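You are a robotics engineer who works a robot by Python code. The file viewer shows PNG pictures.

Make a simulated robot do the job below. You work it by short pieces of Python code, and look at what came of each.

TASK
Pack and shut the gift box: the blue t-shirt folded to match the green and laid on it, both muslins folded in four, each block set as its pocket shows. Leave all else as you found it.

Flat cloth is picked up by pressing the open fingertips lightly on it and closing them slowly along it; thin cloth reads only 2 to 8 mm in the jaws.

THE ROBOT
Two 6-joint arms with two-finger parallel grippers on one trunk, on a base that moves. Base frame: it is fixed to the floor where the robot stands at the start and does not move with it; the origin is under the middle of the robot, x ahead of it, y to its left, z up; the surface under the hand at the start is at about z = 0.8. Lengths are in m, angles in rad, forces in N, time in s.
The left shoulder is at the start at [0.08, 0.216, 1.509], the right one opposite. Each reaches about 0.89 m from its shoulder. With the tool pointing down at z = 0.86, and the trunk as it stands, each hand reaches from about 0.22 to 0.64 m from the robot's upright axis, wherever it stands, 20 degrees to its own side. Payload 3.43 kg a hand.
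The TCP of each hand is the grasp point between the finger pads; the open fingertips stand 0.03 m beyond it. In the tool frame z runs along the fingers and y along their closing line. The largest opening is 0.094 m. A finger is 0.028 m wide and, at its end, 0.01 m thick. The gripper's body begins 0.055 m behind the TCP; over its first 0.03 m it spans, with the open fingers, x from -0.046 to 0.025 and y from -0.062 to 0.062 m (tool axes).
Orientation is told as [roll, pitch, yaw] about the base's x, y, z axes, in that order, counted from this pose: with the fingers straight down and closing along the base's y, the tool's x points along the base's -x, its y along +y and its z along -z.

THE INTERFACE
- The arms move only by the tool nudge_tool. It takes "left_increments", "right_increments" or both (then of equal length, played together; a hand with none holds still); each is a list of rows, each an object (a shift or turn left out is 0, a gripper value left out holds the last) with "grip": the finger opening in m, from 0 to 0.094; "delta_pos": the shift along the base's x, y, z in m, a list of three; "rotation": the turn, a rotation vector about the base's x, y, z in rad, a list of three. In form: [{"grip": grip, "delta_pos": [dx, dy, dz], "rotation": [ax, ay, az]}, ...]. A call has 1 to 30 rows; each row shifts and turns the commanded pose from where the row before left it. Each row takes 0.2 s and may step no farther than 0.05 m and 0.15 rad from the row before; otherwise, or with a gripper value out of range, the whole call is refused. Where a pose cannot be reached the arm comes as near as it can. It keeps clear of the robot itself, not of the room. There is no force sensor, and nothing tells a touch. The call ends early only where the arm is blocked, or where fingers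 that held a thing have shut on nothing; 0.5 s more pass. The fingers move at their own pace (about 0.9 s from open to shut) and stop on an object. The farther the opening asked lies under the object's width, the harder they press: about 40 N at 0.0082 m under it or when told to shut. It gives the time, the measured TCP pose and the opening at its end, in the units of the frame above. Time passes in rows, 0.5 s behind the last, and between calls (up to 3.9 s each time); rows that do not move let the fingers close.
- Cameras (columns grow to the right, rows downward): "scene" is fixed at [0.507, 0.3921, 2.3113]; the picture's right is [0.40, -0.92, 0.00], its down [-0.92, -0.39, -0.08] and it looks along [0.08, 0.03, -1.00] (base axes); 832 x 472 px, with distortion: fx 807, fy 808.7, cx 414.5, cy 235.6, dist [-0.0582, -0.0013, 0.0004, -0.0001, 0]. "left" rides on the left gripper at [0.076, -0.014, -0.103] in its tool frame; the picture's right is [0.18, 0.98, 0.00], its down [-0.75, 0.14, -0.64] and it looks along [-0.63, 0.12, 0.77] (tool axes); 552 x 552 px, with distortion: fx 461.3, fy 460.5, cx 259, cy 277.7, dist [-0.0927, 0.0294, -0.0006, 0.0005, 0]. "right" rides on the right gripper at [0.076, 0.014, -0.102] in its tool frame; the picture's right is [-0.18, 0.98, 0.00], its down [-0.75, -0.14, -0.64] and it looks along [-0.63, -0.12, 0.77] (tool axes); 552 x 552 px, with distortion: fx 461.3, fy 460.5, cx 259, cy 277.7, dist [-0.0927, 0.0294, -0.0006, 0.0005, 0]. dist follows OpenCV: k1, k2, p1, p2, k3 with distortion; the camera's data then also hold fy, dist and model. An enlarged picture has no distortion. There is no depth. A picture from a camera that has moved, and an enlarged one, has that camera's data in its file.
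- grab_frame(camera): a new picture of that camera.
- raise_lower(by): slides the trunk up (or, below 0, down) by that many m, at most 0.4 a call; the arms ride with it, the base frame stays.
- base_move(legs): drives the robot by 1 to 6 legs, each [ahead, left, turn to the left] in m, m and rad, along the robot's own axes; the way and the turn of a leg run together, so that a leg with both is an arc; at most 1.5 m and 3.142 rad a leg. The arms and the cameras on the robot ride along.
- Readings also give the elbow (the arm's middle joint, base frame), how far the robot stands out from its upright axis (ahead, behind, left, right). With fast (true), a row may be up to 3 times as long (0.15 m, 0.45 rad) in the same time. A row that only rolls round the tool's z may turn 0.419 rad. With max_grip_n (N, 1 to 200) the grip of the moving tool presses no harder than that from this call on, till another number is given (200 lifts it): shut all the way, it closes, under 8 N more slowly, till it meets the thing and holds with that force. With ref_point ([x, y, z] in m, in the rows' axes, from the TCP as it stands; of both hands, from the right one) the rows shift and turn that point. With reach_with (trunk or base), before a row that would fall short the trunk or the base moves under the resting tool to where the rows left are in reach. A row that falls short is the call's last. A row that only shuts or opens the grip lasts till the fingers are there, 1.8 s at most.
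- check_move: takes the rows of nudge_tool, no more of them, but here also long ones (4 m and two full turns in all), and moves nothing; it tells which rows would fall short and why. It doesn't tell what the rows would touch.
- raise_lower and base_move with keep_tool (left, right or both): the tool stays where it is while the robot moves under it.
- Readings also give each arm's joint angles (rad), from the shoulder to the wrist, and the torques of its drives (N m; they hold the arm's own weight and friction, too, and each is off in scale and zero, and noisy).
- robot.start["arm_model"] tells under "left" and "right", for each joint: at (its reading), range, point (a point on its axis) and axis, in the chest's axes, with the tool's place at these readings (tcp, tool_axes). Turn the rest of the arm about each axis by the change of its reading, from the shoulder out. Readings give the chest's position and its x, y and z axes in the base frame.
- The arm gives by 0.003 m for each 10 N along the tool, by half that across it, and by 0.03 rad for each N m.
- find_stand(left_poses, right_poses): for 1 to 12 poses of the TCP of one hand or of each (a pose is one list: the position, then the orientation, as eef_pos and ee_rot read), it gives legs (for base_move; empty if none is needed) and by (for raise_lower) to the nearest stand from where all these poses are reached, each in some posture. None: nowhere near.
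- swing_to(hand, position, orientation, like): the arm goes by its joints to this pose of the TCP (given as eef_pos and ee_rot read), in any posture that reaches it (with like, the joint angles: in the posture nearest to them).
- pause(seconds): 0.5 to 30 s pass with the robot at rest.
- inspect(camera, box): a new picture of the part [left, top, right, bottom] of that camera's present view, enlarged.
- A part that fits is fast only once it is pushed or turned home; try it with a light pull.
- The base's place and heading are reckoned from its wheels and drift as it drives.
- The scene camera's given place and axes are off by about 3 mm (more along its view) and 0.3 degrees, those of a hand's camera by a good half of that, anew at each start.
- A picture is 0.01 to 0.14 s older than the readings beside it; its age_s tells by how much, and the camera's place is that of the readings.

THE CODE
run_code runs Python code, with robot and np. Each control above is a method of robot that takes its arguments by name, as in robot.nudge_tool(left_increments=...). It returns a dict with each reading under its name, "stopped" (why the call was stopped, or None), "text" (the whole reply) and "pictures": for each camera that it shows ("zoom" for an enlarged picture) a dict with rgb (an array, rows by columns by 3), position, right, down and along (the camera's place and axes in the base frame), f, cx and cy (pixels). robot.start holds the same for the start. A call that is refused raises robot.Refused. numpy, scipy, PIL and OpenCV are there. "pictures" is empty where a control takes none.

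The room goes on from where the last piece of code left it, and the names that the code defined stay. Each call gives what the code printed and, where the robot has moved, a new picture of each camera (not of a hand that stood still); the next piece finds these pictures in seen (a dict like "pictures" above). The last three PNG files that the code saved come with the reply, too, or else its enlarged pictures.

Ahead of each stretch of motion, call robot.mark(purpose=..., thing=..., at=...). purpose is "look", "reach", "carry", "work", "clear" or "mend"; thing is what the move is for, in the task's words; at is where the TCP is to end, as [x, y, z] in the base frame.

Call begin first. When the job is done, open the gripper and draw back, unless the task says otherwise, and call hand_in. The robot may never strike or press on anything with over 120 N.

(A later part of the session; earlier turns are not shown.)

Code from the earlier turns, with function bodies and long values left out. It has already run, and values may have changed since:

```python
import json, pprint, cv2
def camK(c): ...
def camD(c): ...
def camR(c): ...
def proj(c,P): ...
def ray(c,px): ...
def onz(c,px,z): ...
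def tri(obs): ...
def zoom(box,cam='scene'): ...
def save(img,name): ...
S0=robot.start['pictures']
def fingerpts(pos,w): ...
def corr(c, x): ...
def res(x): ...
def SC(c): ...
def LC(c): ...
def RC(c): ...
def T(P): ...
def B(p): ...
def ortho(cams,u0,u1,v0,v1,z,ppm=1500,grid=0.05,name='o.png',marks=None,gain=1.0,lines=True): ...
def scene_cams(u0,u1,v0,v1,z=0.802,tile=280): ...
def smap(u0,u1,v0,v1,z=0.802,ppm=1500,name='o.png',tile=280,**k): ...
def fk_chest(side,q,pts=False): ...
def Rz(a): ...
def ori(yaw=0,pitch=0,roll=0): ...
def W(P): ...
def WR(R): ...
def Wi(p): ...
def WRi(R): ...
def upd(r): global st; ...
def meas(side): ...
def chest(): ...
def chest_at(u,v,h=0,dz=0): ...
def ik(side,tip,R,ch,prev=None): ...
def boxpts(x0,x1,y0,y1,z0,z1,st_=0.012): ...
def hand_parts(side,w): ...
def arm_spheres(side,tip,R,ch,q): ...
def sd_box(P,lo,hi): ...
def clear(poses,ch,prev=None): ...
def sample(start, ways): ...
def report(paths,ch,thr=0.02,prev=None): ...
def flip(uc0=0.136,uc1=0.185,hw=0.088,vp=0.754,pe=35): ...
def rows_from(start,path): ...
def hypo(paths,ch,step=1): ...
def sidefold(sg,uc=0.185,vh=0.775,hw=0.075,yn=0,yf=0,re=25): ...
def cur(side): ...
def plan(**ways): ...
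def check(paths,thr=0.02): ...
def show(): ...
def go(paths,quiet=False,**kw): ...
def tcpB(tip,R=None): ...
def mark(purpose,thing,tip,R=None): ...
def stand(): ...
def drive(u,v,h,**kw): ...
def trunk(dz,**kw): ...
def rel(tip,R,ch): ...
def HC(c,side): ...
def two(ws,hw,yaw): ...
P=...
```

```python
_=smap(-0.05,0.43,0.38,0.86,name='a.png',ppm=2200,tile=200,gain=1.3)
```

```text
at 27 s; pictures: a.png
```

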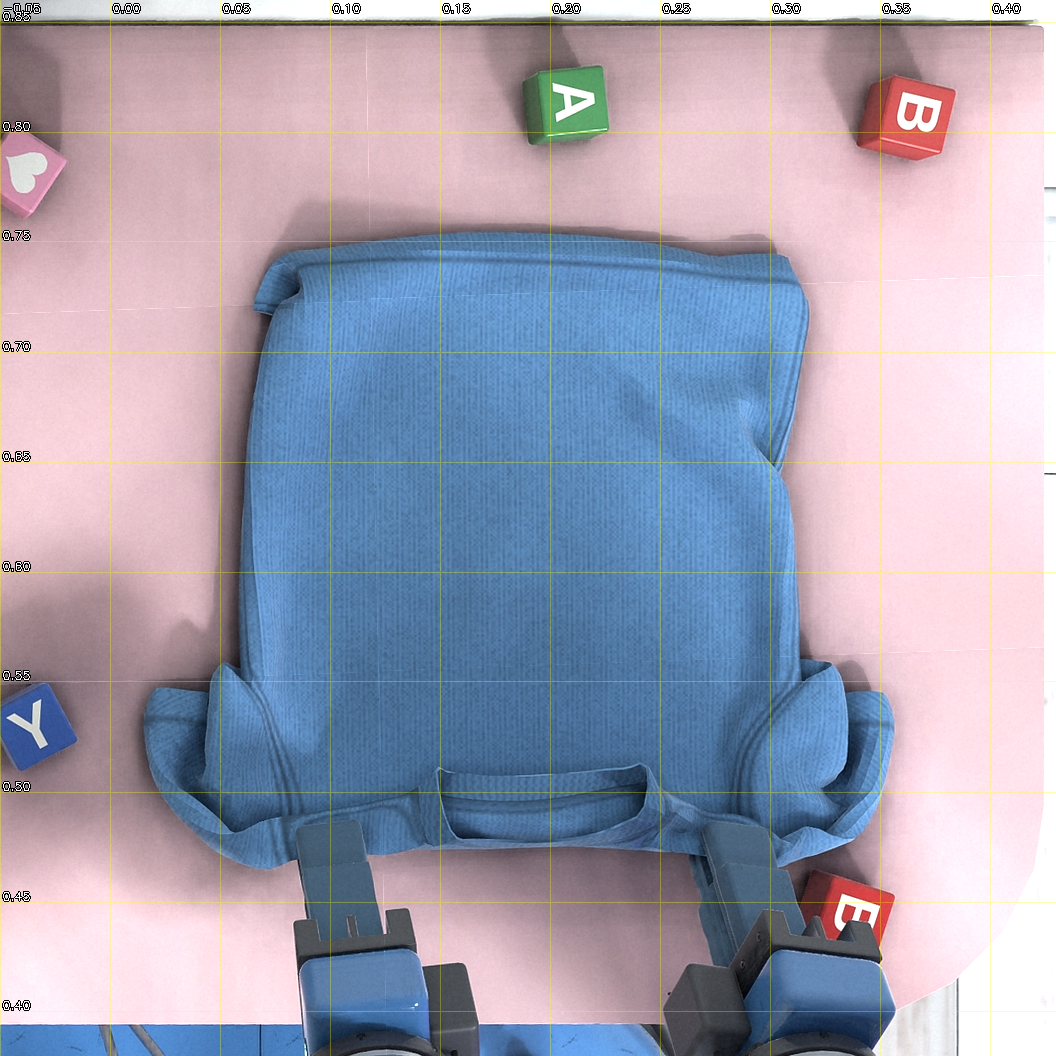

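```python
za=zoom([250,0,530,280],'left');zb_=zoom([0,0,280,280],'right')
```

```text
at 27 s; pictures: 093_zoom.png, 094_zoom.png
```

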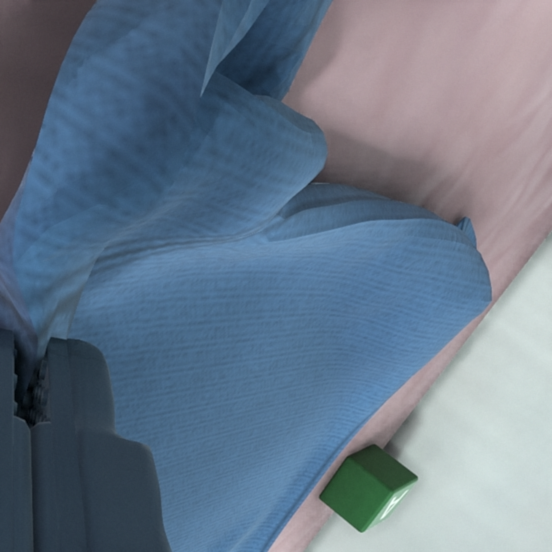

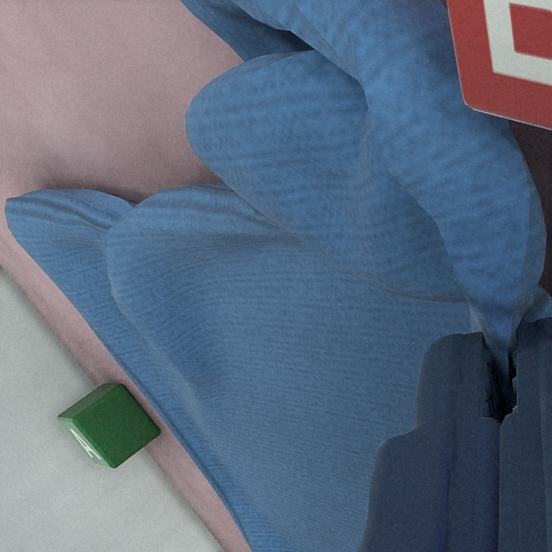

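```python
P=plan(**two([(0.8,0.178,0.468,0.828,42,0.0),(1.6,0.178,0.463,0.835,42,0.04),(2.4,0.178,0.445,0.875,30,0.04),(3.4,0.178,0.46,0.94,22,0.04)],0.089,80))
if check(P):
    mark('clear','blue t-shirt',[0.089,0.46,0.94],ori(-80,22));go(P)
    _=smap(-0.08,0.43,0.38,0.86,name='a.png',ppm=2000,tile=200,gain=1.3)
```

```text
({'l:ik': (0.076, 16), 'l:tipz': (0.012, 7), 'l:body': (-0.022, 0), 'r:ik': (0.027, 16), 'r:tipz': (0.012, 7), 'r:body': (-0.017, 7)}, {'left': 0.08, 'right': 0.09})
left max step 0.016 0.07; right max step 0.016 0.07; every row is in reach
left tip [0.0891 0.4593 0.9398] w 0.04  err mm [ 0.1 -0.7 -0.2] rot 0.000 tq [0.4, 1.92, -0.05, 6.25, -0.27, 0.56, 0.0]
right tip [0.2679 0.4595 0.939 ] w 0.0403  err mm [ 0.9 -0.5 -1. ] rot 0.005 tq [-0.14, 0.97, -0.02, 11.12, -0.3, 0.19, 0.12]
t 30.8 stopped None
at 31 s; pictures: scene, right, left, a.png
```

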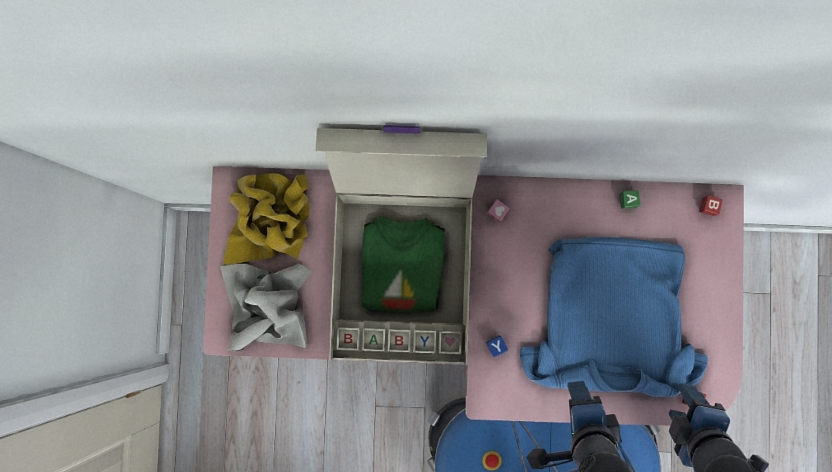

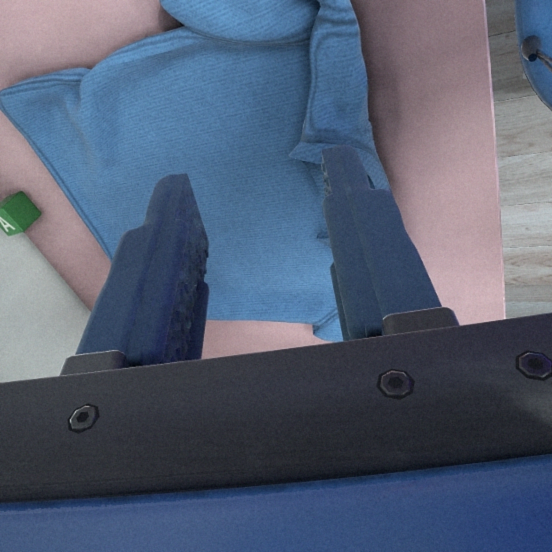

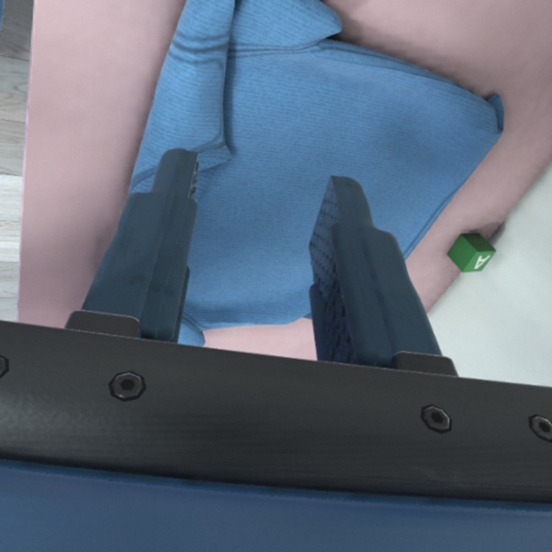

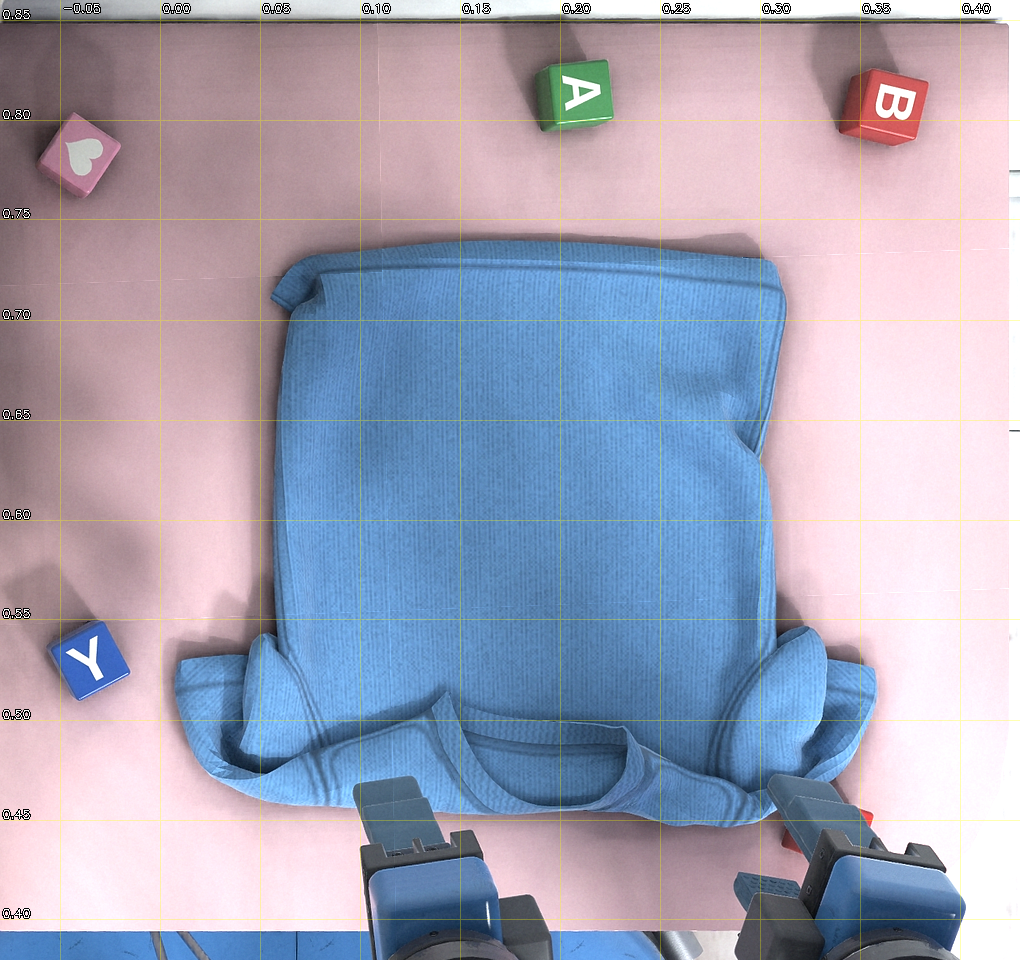

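```python
P=plan(left=[(1.6,[0.023,0.508,0.856],ori(-90),0.032)],right=[(1.6,[0.341,0.507,0.856],ori(90),0.032)])
if check(P):
    mark('reach','blue t-shirt sleeves',[0.023,0.508,0.802],ori(-90));go(P)
    za=zoom([130,0,410,280],'left');zb_=zoom([110,0,390,280],'right')
```

```text
({'l:ik': (0.044, 7), 'l:body': (-0.003, 0), 'r:ik': (0.046, 7), 'r:body': (0.006, 0)}, {'left': 0.09, 'right': 0.1})
left max step 0.019 0.067; right max step 0.02 0.067; every row is in reach
left tip [0.0237 0.5065 0.8548] w 0.031  err mm [ 0.7 -1.5 -1.2] rot 0.004 tq [0.61, 6.06, 0.02, 6.42, 0.04, 0.05, -0.03]
right tip [0.3408 0.5059 0.8545] w 0.0331  err mm [-0.2 -1.1 -1.5] rot 0.004 tq [0.5, 7.56, -0.07, 10.09, 0.11, 0.05, -0.03]
t 33.5 stopped None
at 33 s; pictures: scene, right, left, 106_zoom.png, 107_zoom.png
```

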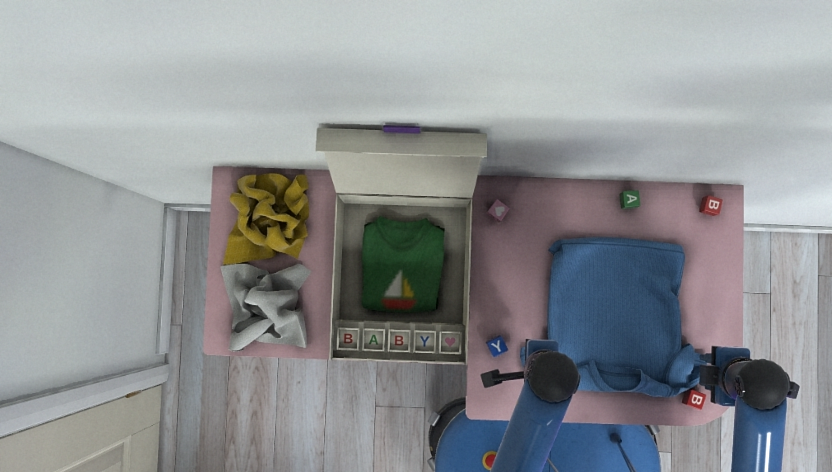

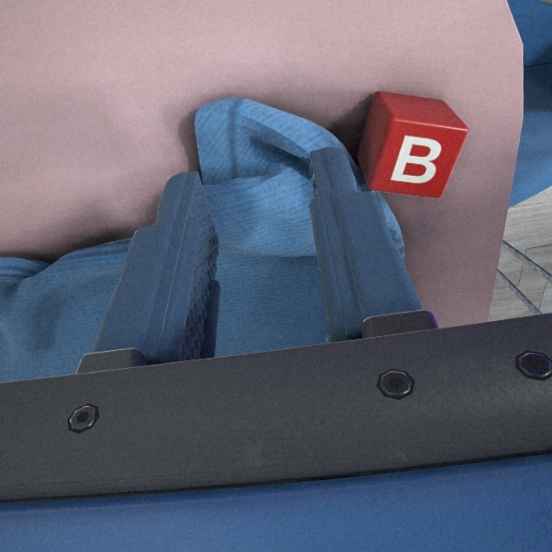

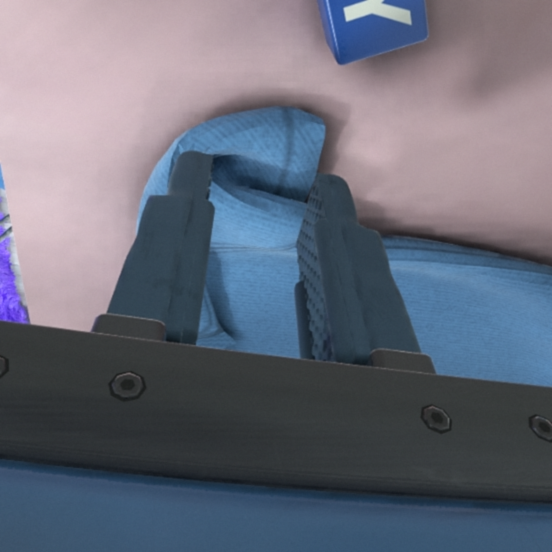

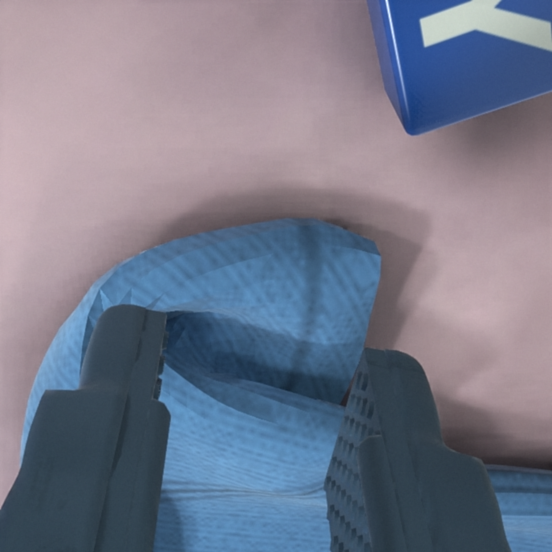

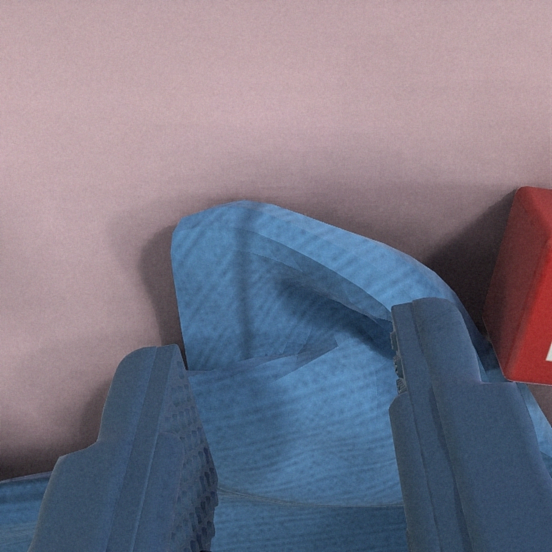

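```python
SC0=SC(S0['scene'])
def spx(u,v,z=0.802): return (SC0,proj(SC0,B([u,v,z]))[0])
def tw(*obs):
    p,e=tri(obs);return np.round(T(p),4),e
cl,cr=HC(za,'left'),HC(zb_,'right')
print('L corner',tw(spx(0.0105,0.5305),(cl,(381,250))))
print('L stitch/edge',tw(spx(0.007,0.515),(cl,(310,219))))
print('R corner',tw(spx(0.357,0.526),(cr,(178,222))))
print('R stitch/edge',tw(spx(0.3575,0.511),(cr,(245,200))))
print('Y',T(onz(cl,(410,134),.832)))
def tips_px(c,tip,R,w):
    pts=[np.array(tip)+R@np.array([x,y,0]) for y in(w/2,w/2+.01,-w/2,-w/2-.01) for x in(-.014,.014)]
    return proj(c,B(pts))
def draw_tips(c,tip,R,w,name):
    im=c['rgb'].copy();p=tips_px(c,tip,R,w).astype(np.int32)
    for q in(p[[0,1,3,2]],p[[4,5,7,6]]):cv2.polylines(im,[q],True,(255,0,0),1)
    save(im,name)
draw_tips(cl,[0.021,0.506,.805],ori(-90),0.032,'a.png');draw_tips(cr,[0.339,0.504,.805],ori(90),0.032,'b.png')
```

```text
L corner (array([0.0095, 0.531 , 0.8097]), array([0., 0.]))
L stitch/edge (array([0.0063, 0.5154, 0.8085]), array([0.0001, 0.0001]))
R corner (array([0.3561, 0.5263, 0.8046]), array([0.0001, 0.0001]))
R stitch/edge (array([0.3573, 0.5114, 0.8029]), array([0.0004, 0.0004]))
Y [-0.0182  0.5256  0.832 ]
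at 33 s; pictures: a.png, b.png
```

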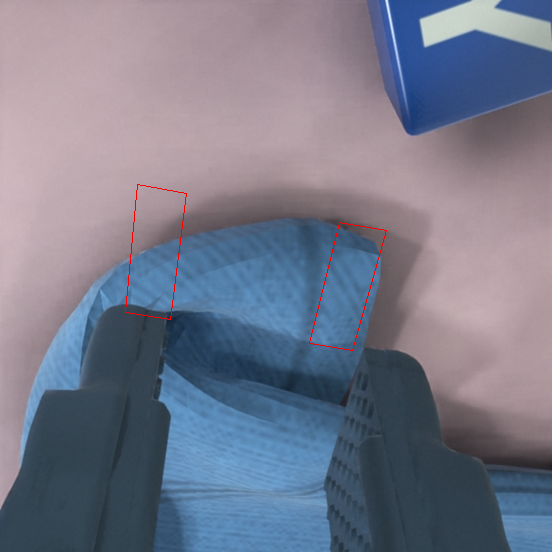

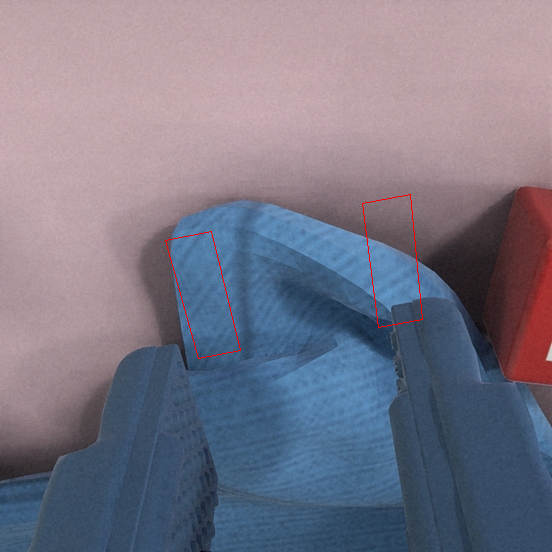

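```python
P=plan(left=[(0.8,[0.021,0.508,0.818]),(1.4,[0.021,0.508,0.8025]),(1.6,),(3.0,None,None,0.0),(3.4,)],right=[(0.8,[0.341,0.506,0.818]),(1.4,[0.341,0.506,0.8025]),(1.6,),(3.0,None,None,0.0),(3.4,)])
if check(P):
    mark('reach','blue t-shirt sleeves',[0.021,0.508,0.8025],ori(-90));go(P)
```

```text
({'l:ik': (0.069, 0), 'l:boxR': (0.014, 5), 'l:tipz': (0.0, 6), 'r:ik': (0.071, 0), 'r:tipz': (0.0, 6), 'r:B2': (0.007, 4)}, {'left': 0.04, 'right': 0.04})
left max step 0.011 0.0; right max step 0.011 0.0; every row is in reach
left tip [0.0217 0.5072 0.8031] w 0.0036  err mm [ 0.7 -0.8  0.6] rot 0.004 tq [0.24, 4.19, -0.05, 5.07, -0.04, 0.11, -0.01]
right tip [0.3406 0.5063 0.8031] w 0.0032  err mm [-0.4  0.3  0.6] rot 0.009 tq [-0.22, 2.89, -0.08, 9.04, 0.17, -0.34, 0.1]
t 38.6 stopped None
at 39 s; pictures: scene, right, left
```

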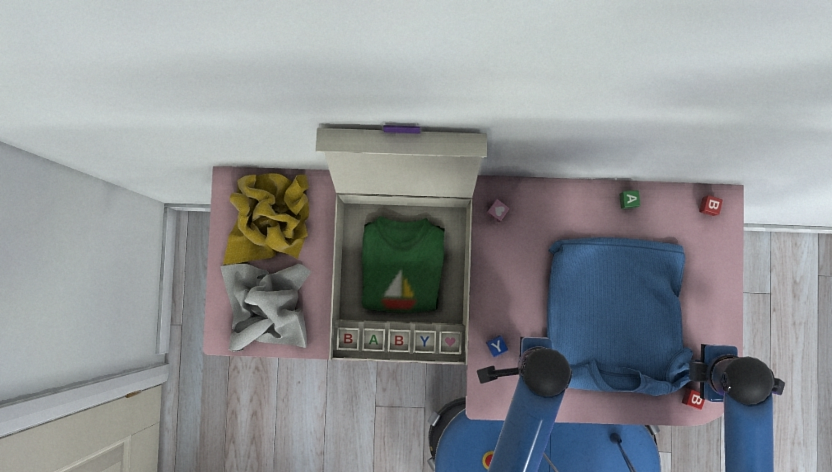

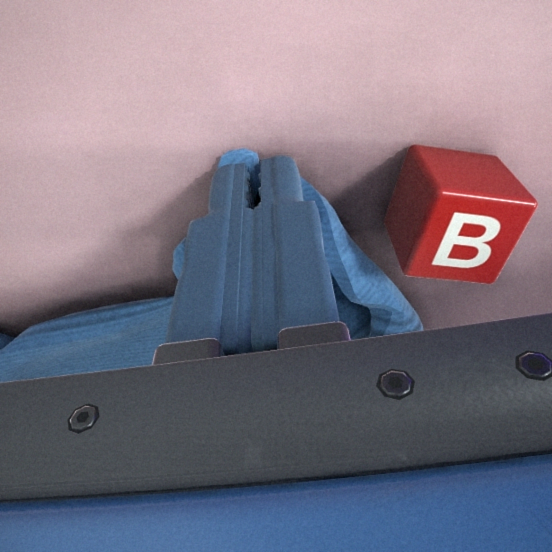

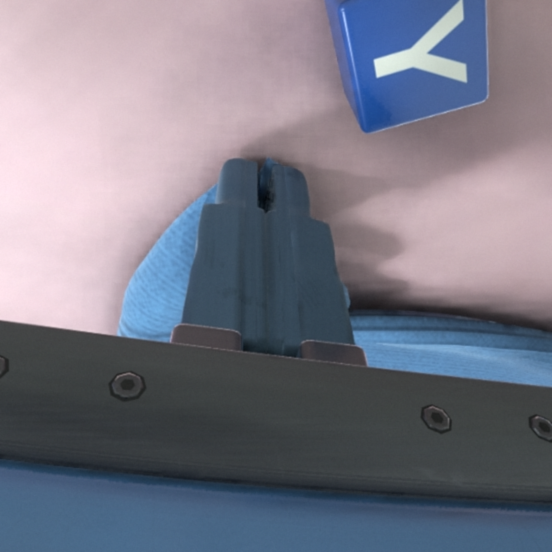

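```python
P=plan(left=[(0.6,[0.019,0.506,0.822],ori(-80)),(2.2,[0.008,0.495,0.858],ori(-28,8))],right=[(0.6,[0.343,0.505,0.822],ori(80)),(2.2,[0.356,0.495,0.858],ori(28,8))])
if check(P):
    mark('work','blue t-shirt sleeves',[0.008,0.495,0.858],ori(-28,8));go(P)
    _=smap(-0.08,0.43,0.38,0.86,name='a.png',ppm=2000,tile=200,gain=1.3)
```

```text
({'l:ik': (0.141, 4), 'l:boxR': (0.013, 0), 'l:tipz': (0.006, 0), 'r:ik': (0.143, 4), 'r:tipz': (0.006, 0)}, {'left': 0.14, 'right': 0.13})
left max step 0.008 0.144; right max step 0.007 0.144; every row is in reach
left tip [0.0086 0.4941 0.8575] w 0.0032  err mm [ 0.6 -0.9 -0.5] rot 0.002 tq [0.26, 3.76, -0.07, 6.53, -0.12, 0.04, 0.0]
right tip [0.3564 0.4942 0.8573] w 0.0032  err mm [ 0.4 -0.8 -0.7] rot 0.005 tq [-0.4, 4.18, -0.04, 10.69, -0.12, 0.13, 0.05]
t 41.3 stopped None
at 41 s; pictures: scene, right, left, a.png
```

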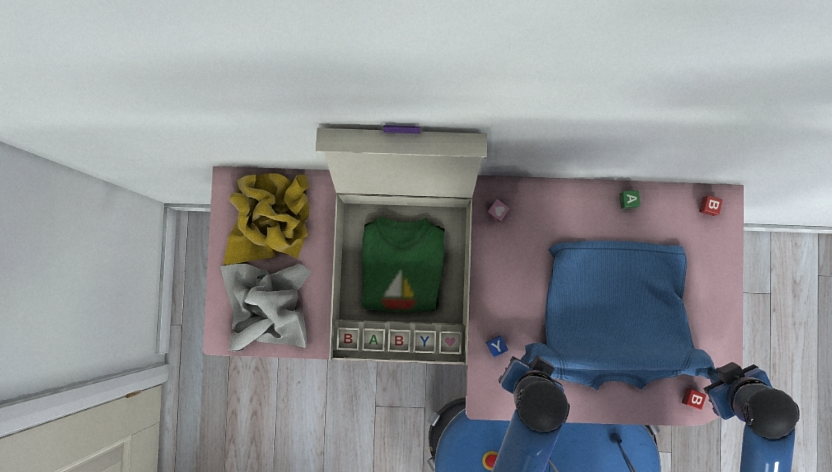

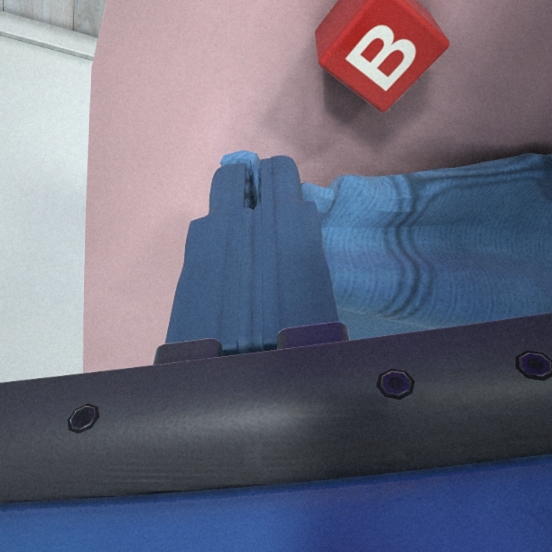

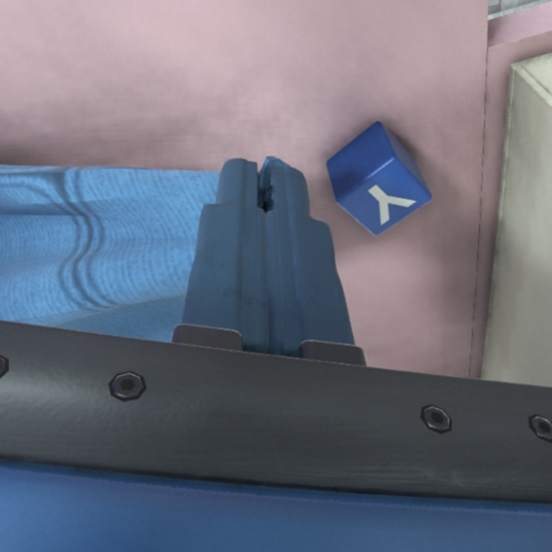

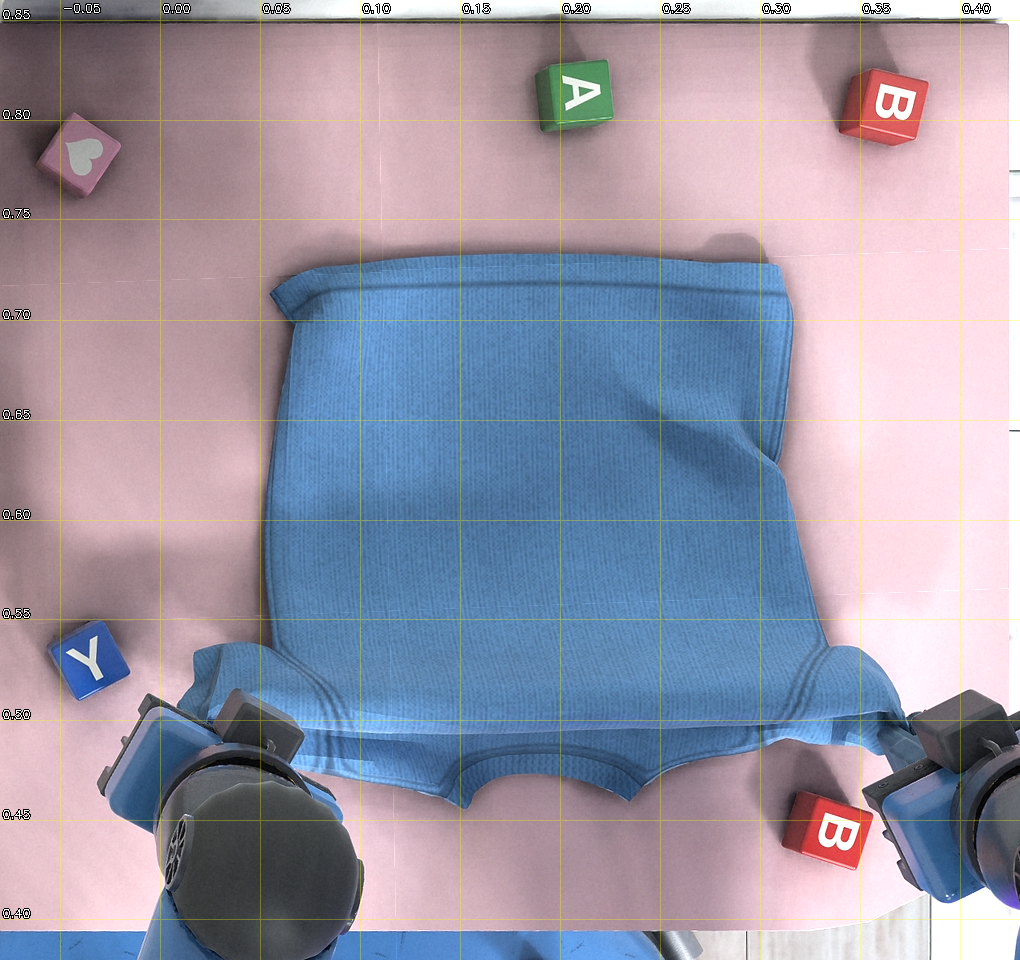

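```python
P=plan(left=[(1.2,[0.009,0.513,0.836],ori(-28,0)),(1.8,None,None,0.026),(2.2,[0.009,0.513,0.84],None,0.026)],right=[(1.2,[0.357,0.513,0.83],ori(28,0)),(1.8,None,None,0.026),(2.2,[0.357,0.513,0.836],None,0.026)])
if check(P):
    mark('work','blue t-shirt sleeves',[0.009,0.513,0.836],ori(-28));go(P)
    P=plan(left=[(0.6,[0.012,0.53,0.875],ori(-26,8),0.034),(2.0,[0.08,0.70,0.875],ori(0),0.036)],right=[(0.6,[0.353,0.53,0.875],ori(26,8),0.034),(2.0,[0.29,0.705,0.875],ori(0),0.036)])
    if check(P):
        mark('reach','blue t-shirt hem',[0.08,0.70,0.875]);go(P)
        _=smap(-0.08,0.43,0.38,0.86,name='a.png',ppm=2000,tile=200,gain=1.3)
```

```text
({'l:ik': (0.096, 10), 'l:Y': (0.009, 8), 'r:ik': (0.111, 10)}, {'left': 0.04, 'right': 0.04})
left max step 0.007 0.032; right max step 0.008 0.032; every row is in reach
left tip [0.0103 0.5118 0.839 ] w 0.0259  err mm [ 1.3 -1.2 -1. ] rot 0.006 tq [0.07, 5.27, -0.02, 6.61, 0.04, -0.07, 0.0]
right tip [0.3572 0.5121 0.8352] w 0.0263  err mm [ 0.2 -0.9 -0.8] rot 0.002 tq [-0.39, 6.41, -0.47, 10.24, 0.11, -0.06, 0.06]
t 52.1 stopped None
({'l:ik': (0.08, 6), 'r:ik': (0.078, 6)}, {'left': 0.14, 'right': 0.14})
left max step 0.035 0.09; right max step 0.036 0.09; every row is in reach
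left tip [0.0816 0.6983 0.8741] w 0.0367  err mm [ 1.6 -1.7 -0.9] rot 0.005 tq [0.27, 15.4, -0.07, 7.0, 0.05, 0.07, -0.05]
right tip [0.2901 0.7038 0.8738] w 0.0346  err mm [ 0.1 -1.2 -1.2] rot 0.004 tq [0.24, 18.84, -0.35, 11.21, 0.2, -0.05, -0.03]
t 54.8 stopped None
at 55 s; pictures: scene, right, left, a.png
```

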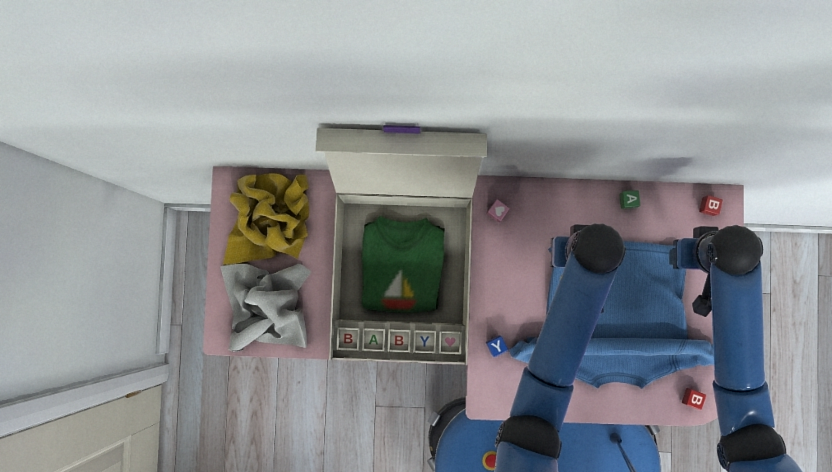

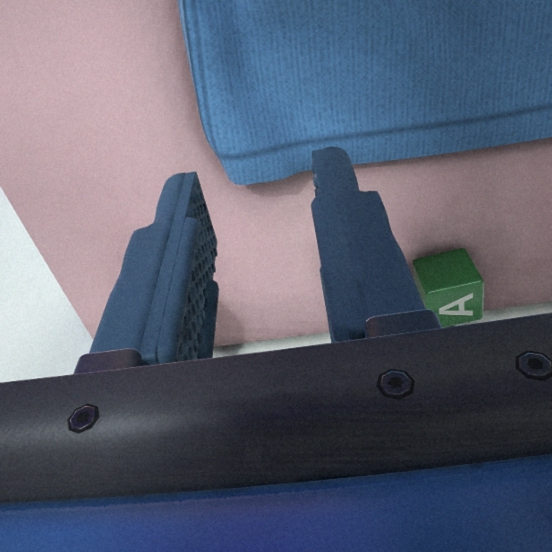

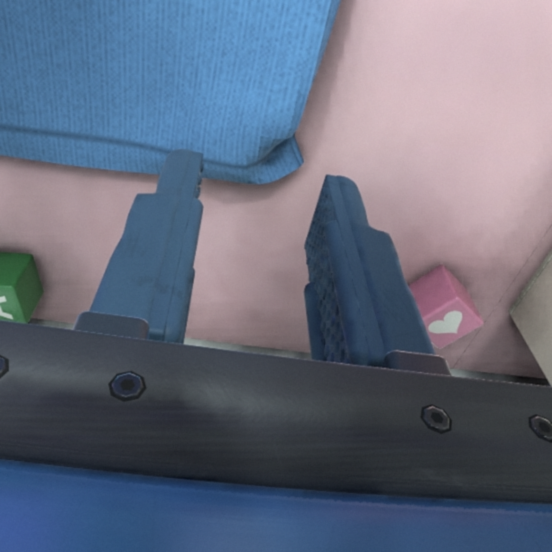

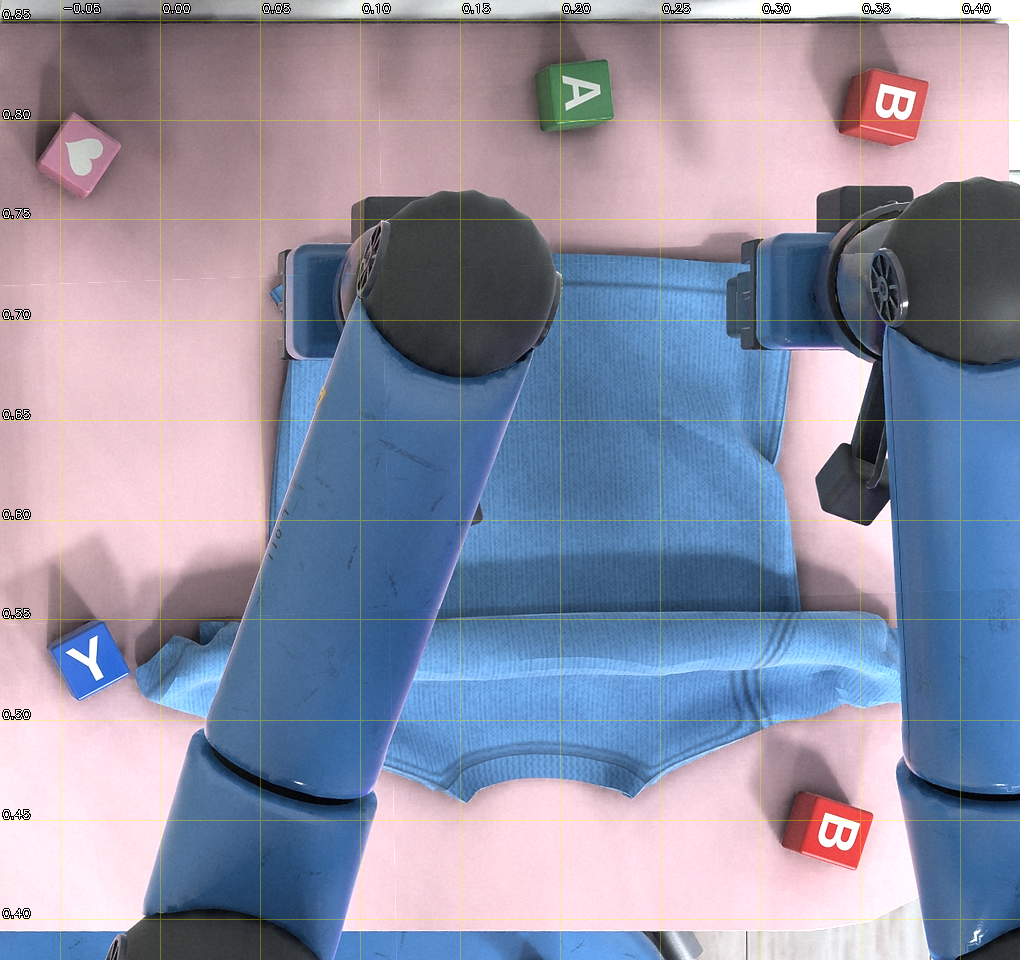

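```python
cl=HC(zoom([100,0,380,280],'left'),'left');cr=HC(zoom([150,0,430,280],'right'),'right')
_=ortho(cl,0.02,0.14,0.66,0.76,0.812,ppm=5000,grid=0.01,name='a.png')
_=ortho(cr,0.23,0.35,0.66,0.76,0.812,ppm=5000,grid=0.01,name='b.png')
```

```text
at 55 s; pictures: a.png, b.png
```

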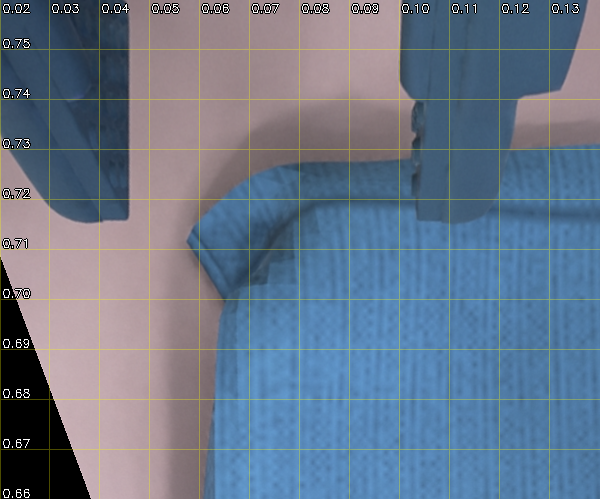

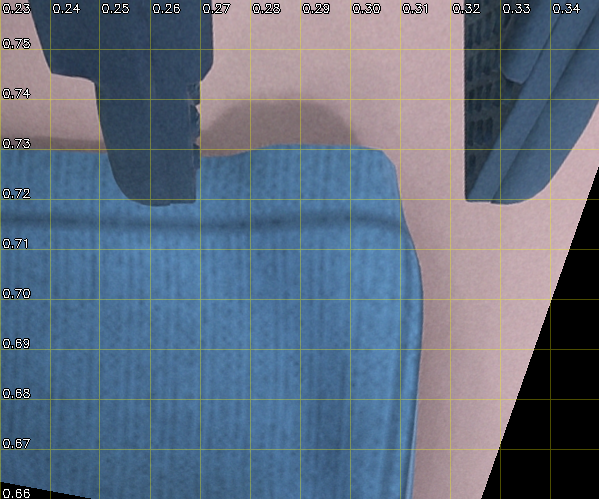

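```python
P=plan(left=[(1.0,[0.085,0.712,0.822]),(1.6,[0.085,0.712,0.803]),(1.8,),(3.4,[0.097,0.712,0.803],None,0.0),(3.8,)],right=[(1.0,[0.288,0.714,0.822]),(1.6,[0.288,0.714,0.803]),(1.8,),(3.4,[0.276,0.714,0.803],None,0.0),(3.8,)])
if check(P):
    mark('reach','blue t-shirt hem',[0.097,0.712,0.803]);go(P)
```

```text
({'l:tipz': (0.001, 7), 'r:ik': (0.143, 0), 'r:tipz': (0.001, 7)}, {'left': 0.05, 'right': 0.04})
left max step 0.013 0.0; right max step 0.013 0.0; every row is in reach
left tip [0.098  0.7104 0.8027] w 0.0036  err mm [ 1.  -1.6 -0.3] rot 0.004 tq [-0.05, 15.34, -0.08, 5.94, 0.08, 0.07, 0.0]
right tip [0.2759 0.7135 0.8027] w 0.0036  err mm [-0.1 -0.5 -0.3] rot 0.004 tq [-0.31, 18.7, 0.47, 9.02, 0.19, 0.05, 0.12]
t 59.8 stopped None
at 60 s; pictures: scene, right, left
```

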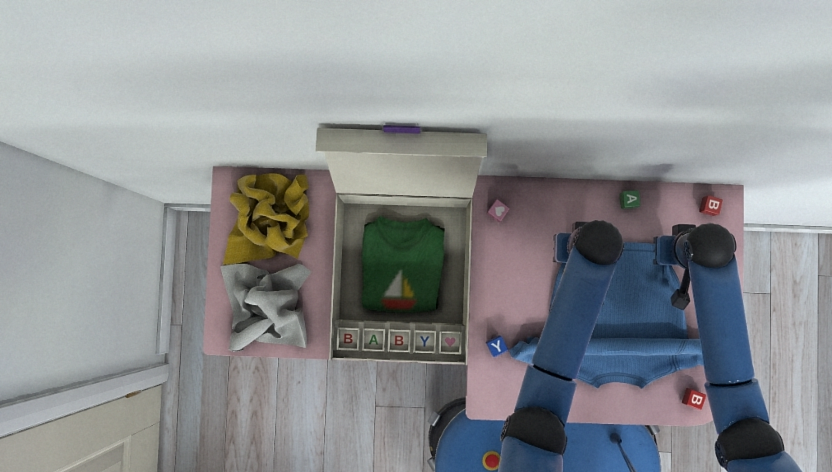

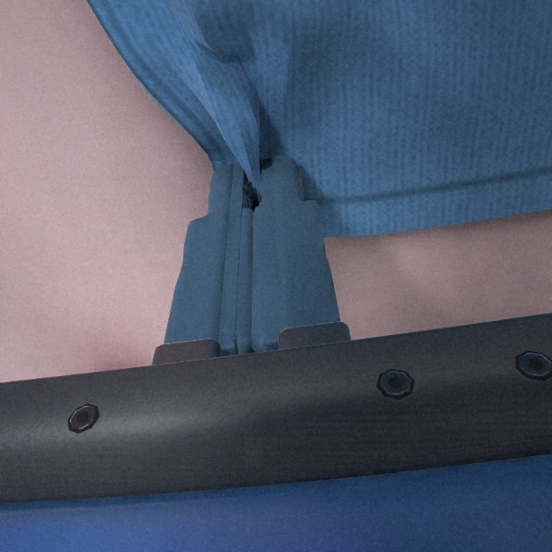

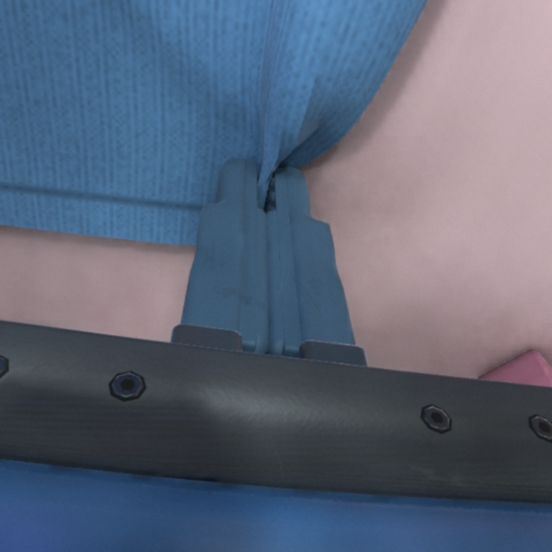

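```python
def two2(ws,ul,ur,yaw=0):
    return {side:[(w[0],[u,w[1],w[2]],ori(sg*yaw,w[3]))+tuple(w[4:]) for w in ws] for side,sg,u in(('left',-1,ul),('right',1,ur))}
P=plan(**two2([(0.6,0.71,0.83,3),(1.8,0.675,0.955,12),(2.6,0.715,0.905,8),(3.4,0.749,0.852,3),(4.2,0.768,0.812,0),(4.6,0.769,0.8045,0)],0.096,0.276))
if check(P):
    mark('work','blue t-shirt hem',[0.096,0.769,0.8045]);go(P)
    _=smap(-0.08,0.43,0.38,0.86,name='a.png',ppm=2000,tile=200,gain=1.3)
```

```text
({'l:ik': (0.022, 8), 'l:tipz': (0.002, 22), 'r:ik': (0.011, 8), 'r:tipz': (0.002, 22)}, {'left': 0.12, 'right': 0.12})
left max step 0.03 0.035; right max step 0.03 0.035; every row is in reach
left tip [0.0972 0.7668 0.8036] w 0.0036  err mm [ 1.2 -2.2 -0.9] rot 0.004 tq [0.07, 18.48, -0.03, 6.61, 0.01, 0.01, 0.0]
right tip [0.2759 0.7684 0.803 ] w 0.0036  err mm [-0.1 -0.6 -1.5] rot 0.005 tq [-0.67, 22.39, -0.11, 10.56, 0.24, -0.02, 0.32]
t 64.9 stopped None
at 65 s; pictures: scene, right, left, a.png
```

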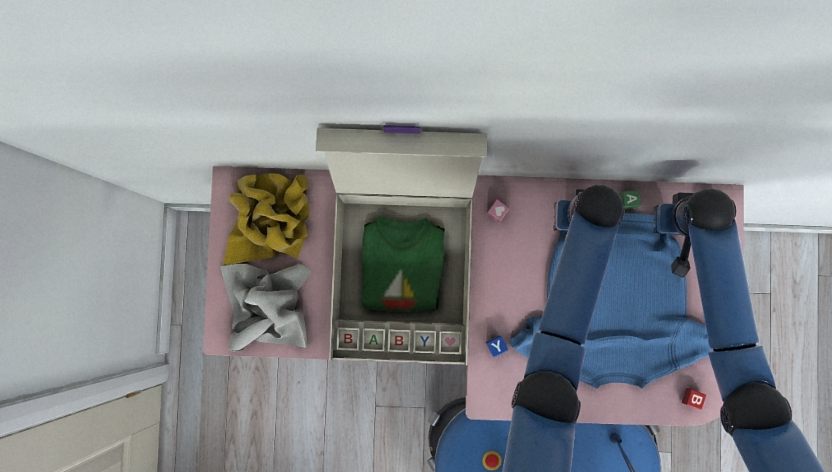

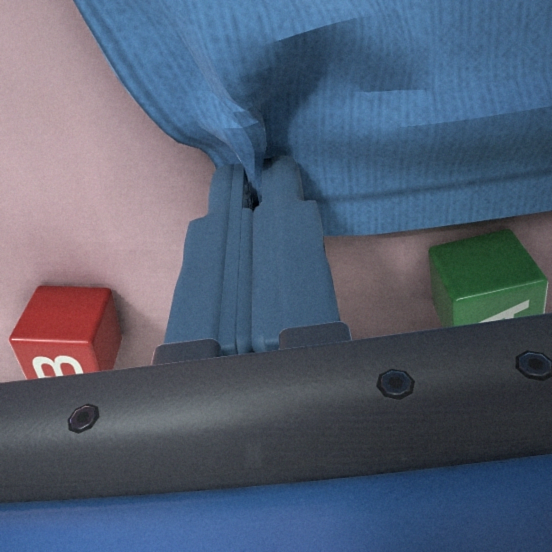

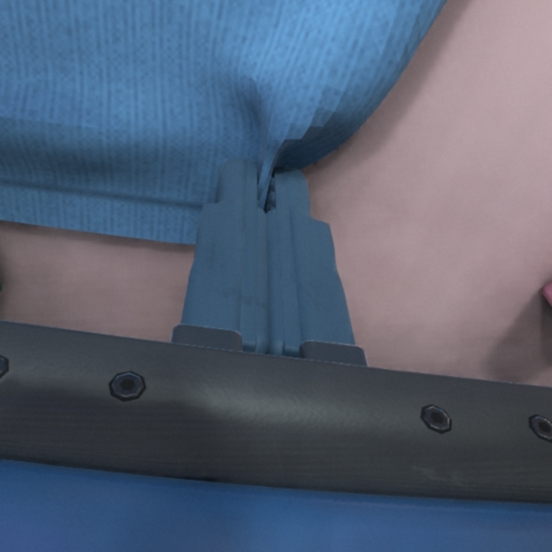

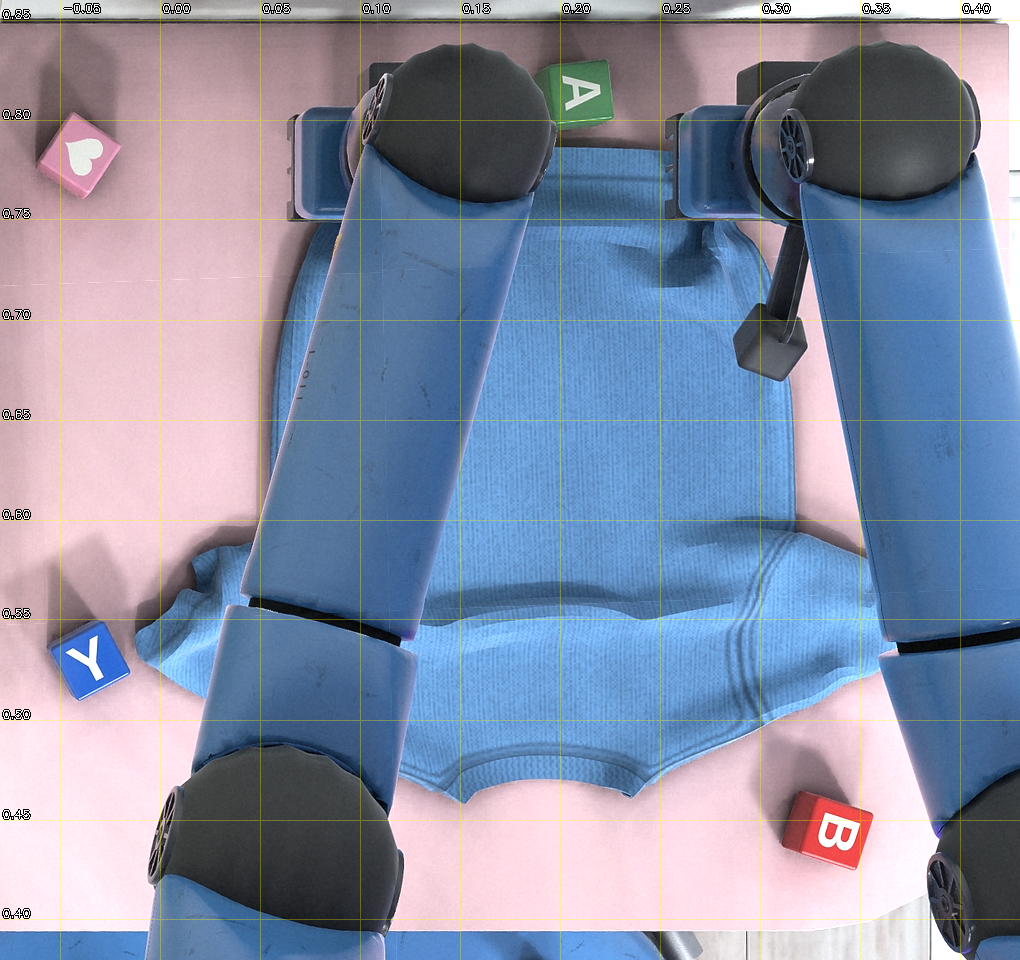

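```python
P=plan(left=[(0.2,[0.096,0.769,0.803]),(1.6,[0.078,0.769,0.803],None,0.042),(2.0,),(2.6,[0.08,0.765,0.85]),(4.0,[0.115,0.50,0.85]),(4.6,[0.115,0.497,0.815]),(5.0,[0.115,0.497,0.8035])],
       right=[(0.2,[0.276,0.769,0.803]),(1.6,[0.294,0.769,0.803],None,0.042),(2.0,),(2.6,[0.29,0.765,0.85]),(4.0,[0.268,0.50,0.85]),(4.6,[0.268,0.499,0.815]),(5.0,[0.268,0.499,0.8035])])
check(P)
```

```text
({'l:ik': (0.063, 19), 'l:tipz': (0.001, 0), 'r:ik': (0.062, 18), 'r:tipz': (0.001, 0), 'r:B1': (0.017, 7)}, {'left': 0.2, 'right': 0.21})
left max step 0.056 0.0; right max step 0.056 0.0; every row is in reach
at 65 s; pictures: scene
```

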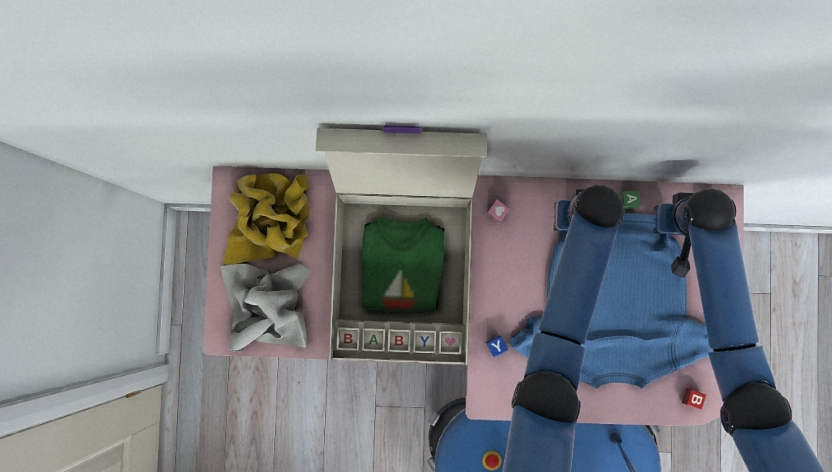

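```python
P=plan(left=[(0.2,[0.096,0.769,0.803]),(1.6,[0.078,0.769,0.803],None,0.042),(2.0,),(2.6,[0.08,0.765,0.845])],
       right=[(0.2,[0.276,0.769,0.803]),(1.6,[0.294,0.769,0.803],None,0.042),(2.0,),(2.6,[0.29,0.765,0.845])])
if check(P):
    mark('clear','blue t-shirt hem',[0.08,0.765,0.845]);go(P)
    P=plan(left=[(1.8,[0.113,0.51,0.85]),(2.4,[0.113,0.503,0.815]),(2.8,[0.113,0.503,0.8035]),(3.0,),(4.4,[0.113,0.467,0.8035])],
           right=[(1.8,[0.268,0.51,0.85]),(2.4,[0.268,0.504,0.815]),(2.8,[0.268,0.504,0.8035]),(3.0,),(4.4,[0.268,0.468,0.8035])])
    if check(P):
        mark('work','blue t-shirt',[0.113,0.467,0.8035]);go(P)
        _=smap(-0.08,0.43,0.38,0.86,name='a.png',ppm=2000,tile=200,gain=1.3)
```

```text
({'l:tipz': (0.001, 0), 'r:tipz': (0.001, 0), 'r:B1': (0.017, 7)}, {'left': 0.08, 'right': 0.08})
left max step 0.019 0.0; right max step 0.019 0.0; every row is in reach
left tip [0.0806 0.7634 0.844 ] w 0.0425  err mm [ 0.6 -1.6 -1. ] rot 0.005 tq [0.34, 18.44, 0.04, 6.87, 0.07, -0.09, -0.02]
right tip [0.2901 0.7643 0.8439] w 0.0425  err mm [ 0.1 -0.7 -1.1] rot 0.003 tq [-0.69, 23.65, 0.41, 11.41, 0.15, -0.13, 0.1]
t 68.5 stopped None
({'l:ik': (0.063, 8), 'l:tipz': (0.001, 13), 'l:body': (0.009, 21), 'r:ik': (0.062, 8), 'r:tipz': (0.001, 13), 'r:B2': (0.006, 21), 'r:body': (0.014, 21)}, {'left': 0.15, 'right': 0.15})
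left max step 0.038 0.0; right max step 0.038 0.0; every row is in reach
left tip [0.114  0.465  0.8027] w 0.0425  err mm [ 1.  -2.  -0.8] rot 0.004 tq [-0.41, 4.57, -0.06, 6.27, 0.23, -0.14, 0.02]
right tip [0.2686 0.4673 0.8028] w 0.0425  err mm [ 0.6 -0.7 -0.7] rot 0.003 tq [-0.1, 5.06, 0.18, 10.53, 0.33, 0.1, 0.16]
t 74.1 stopped None
at 74 s; pictures: scene, right, left, a.png
```

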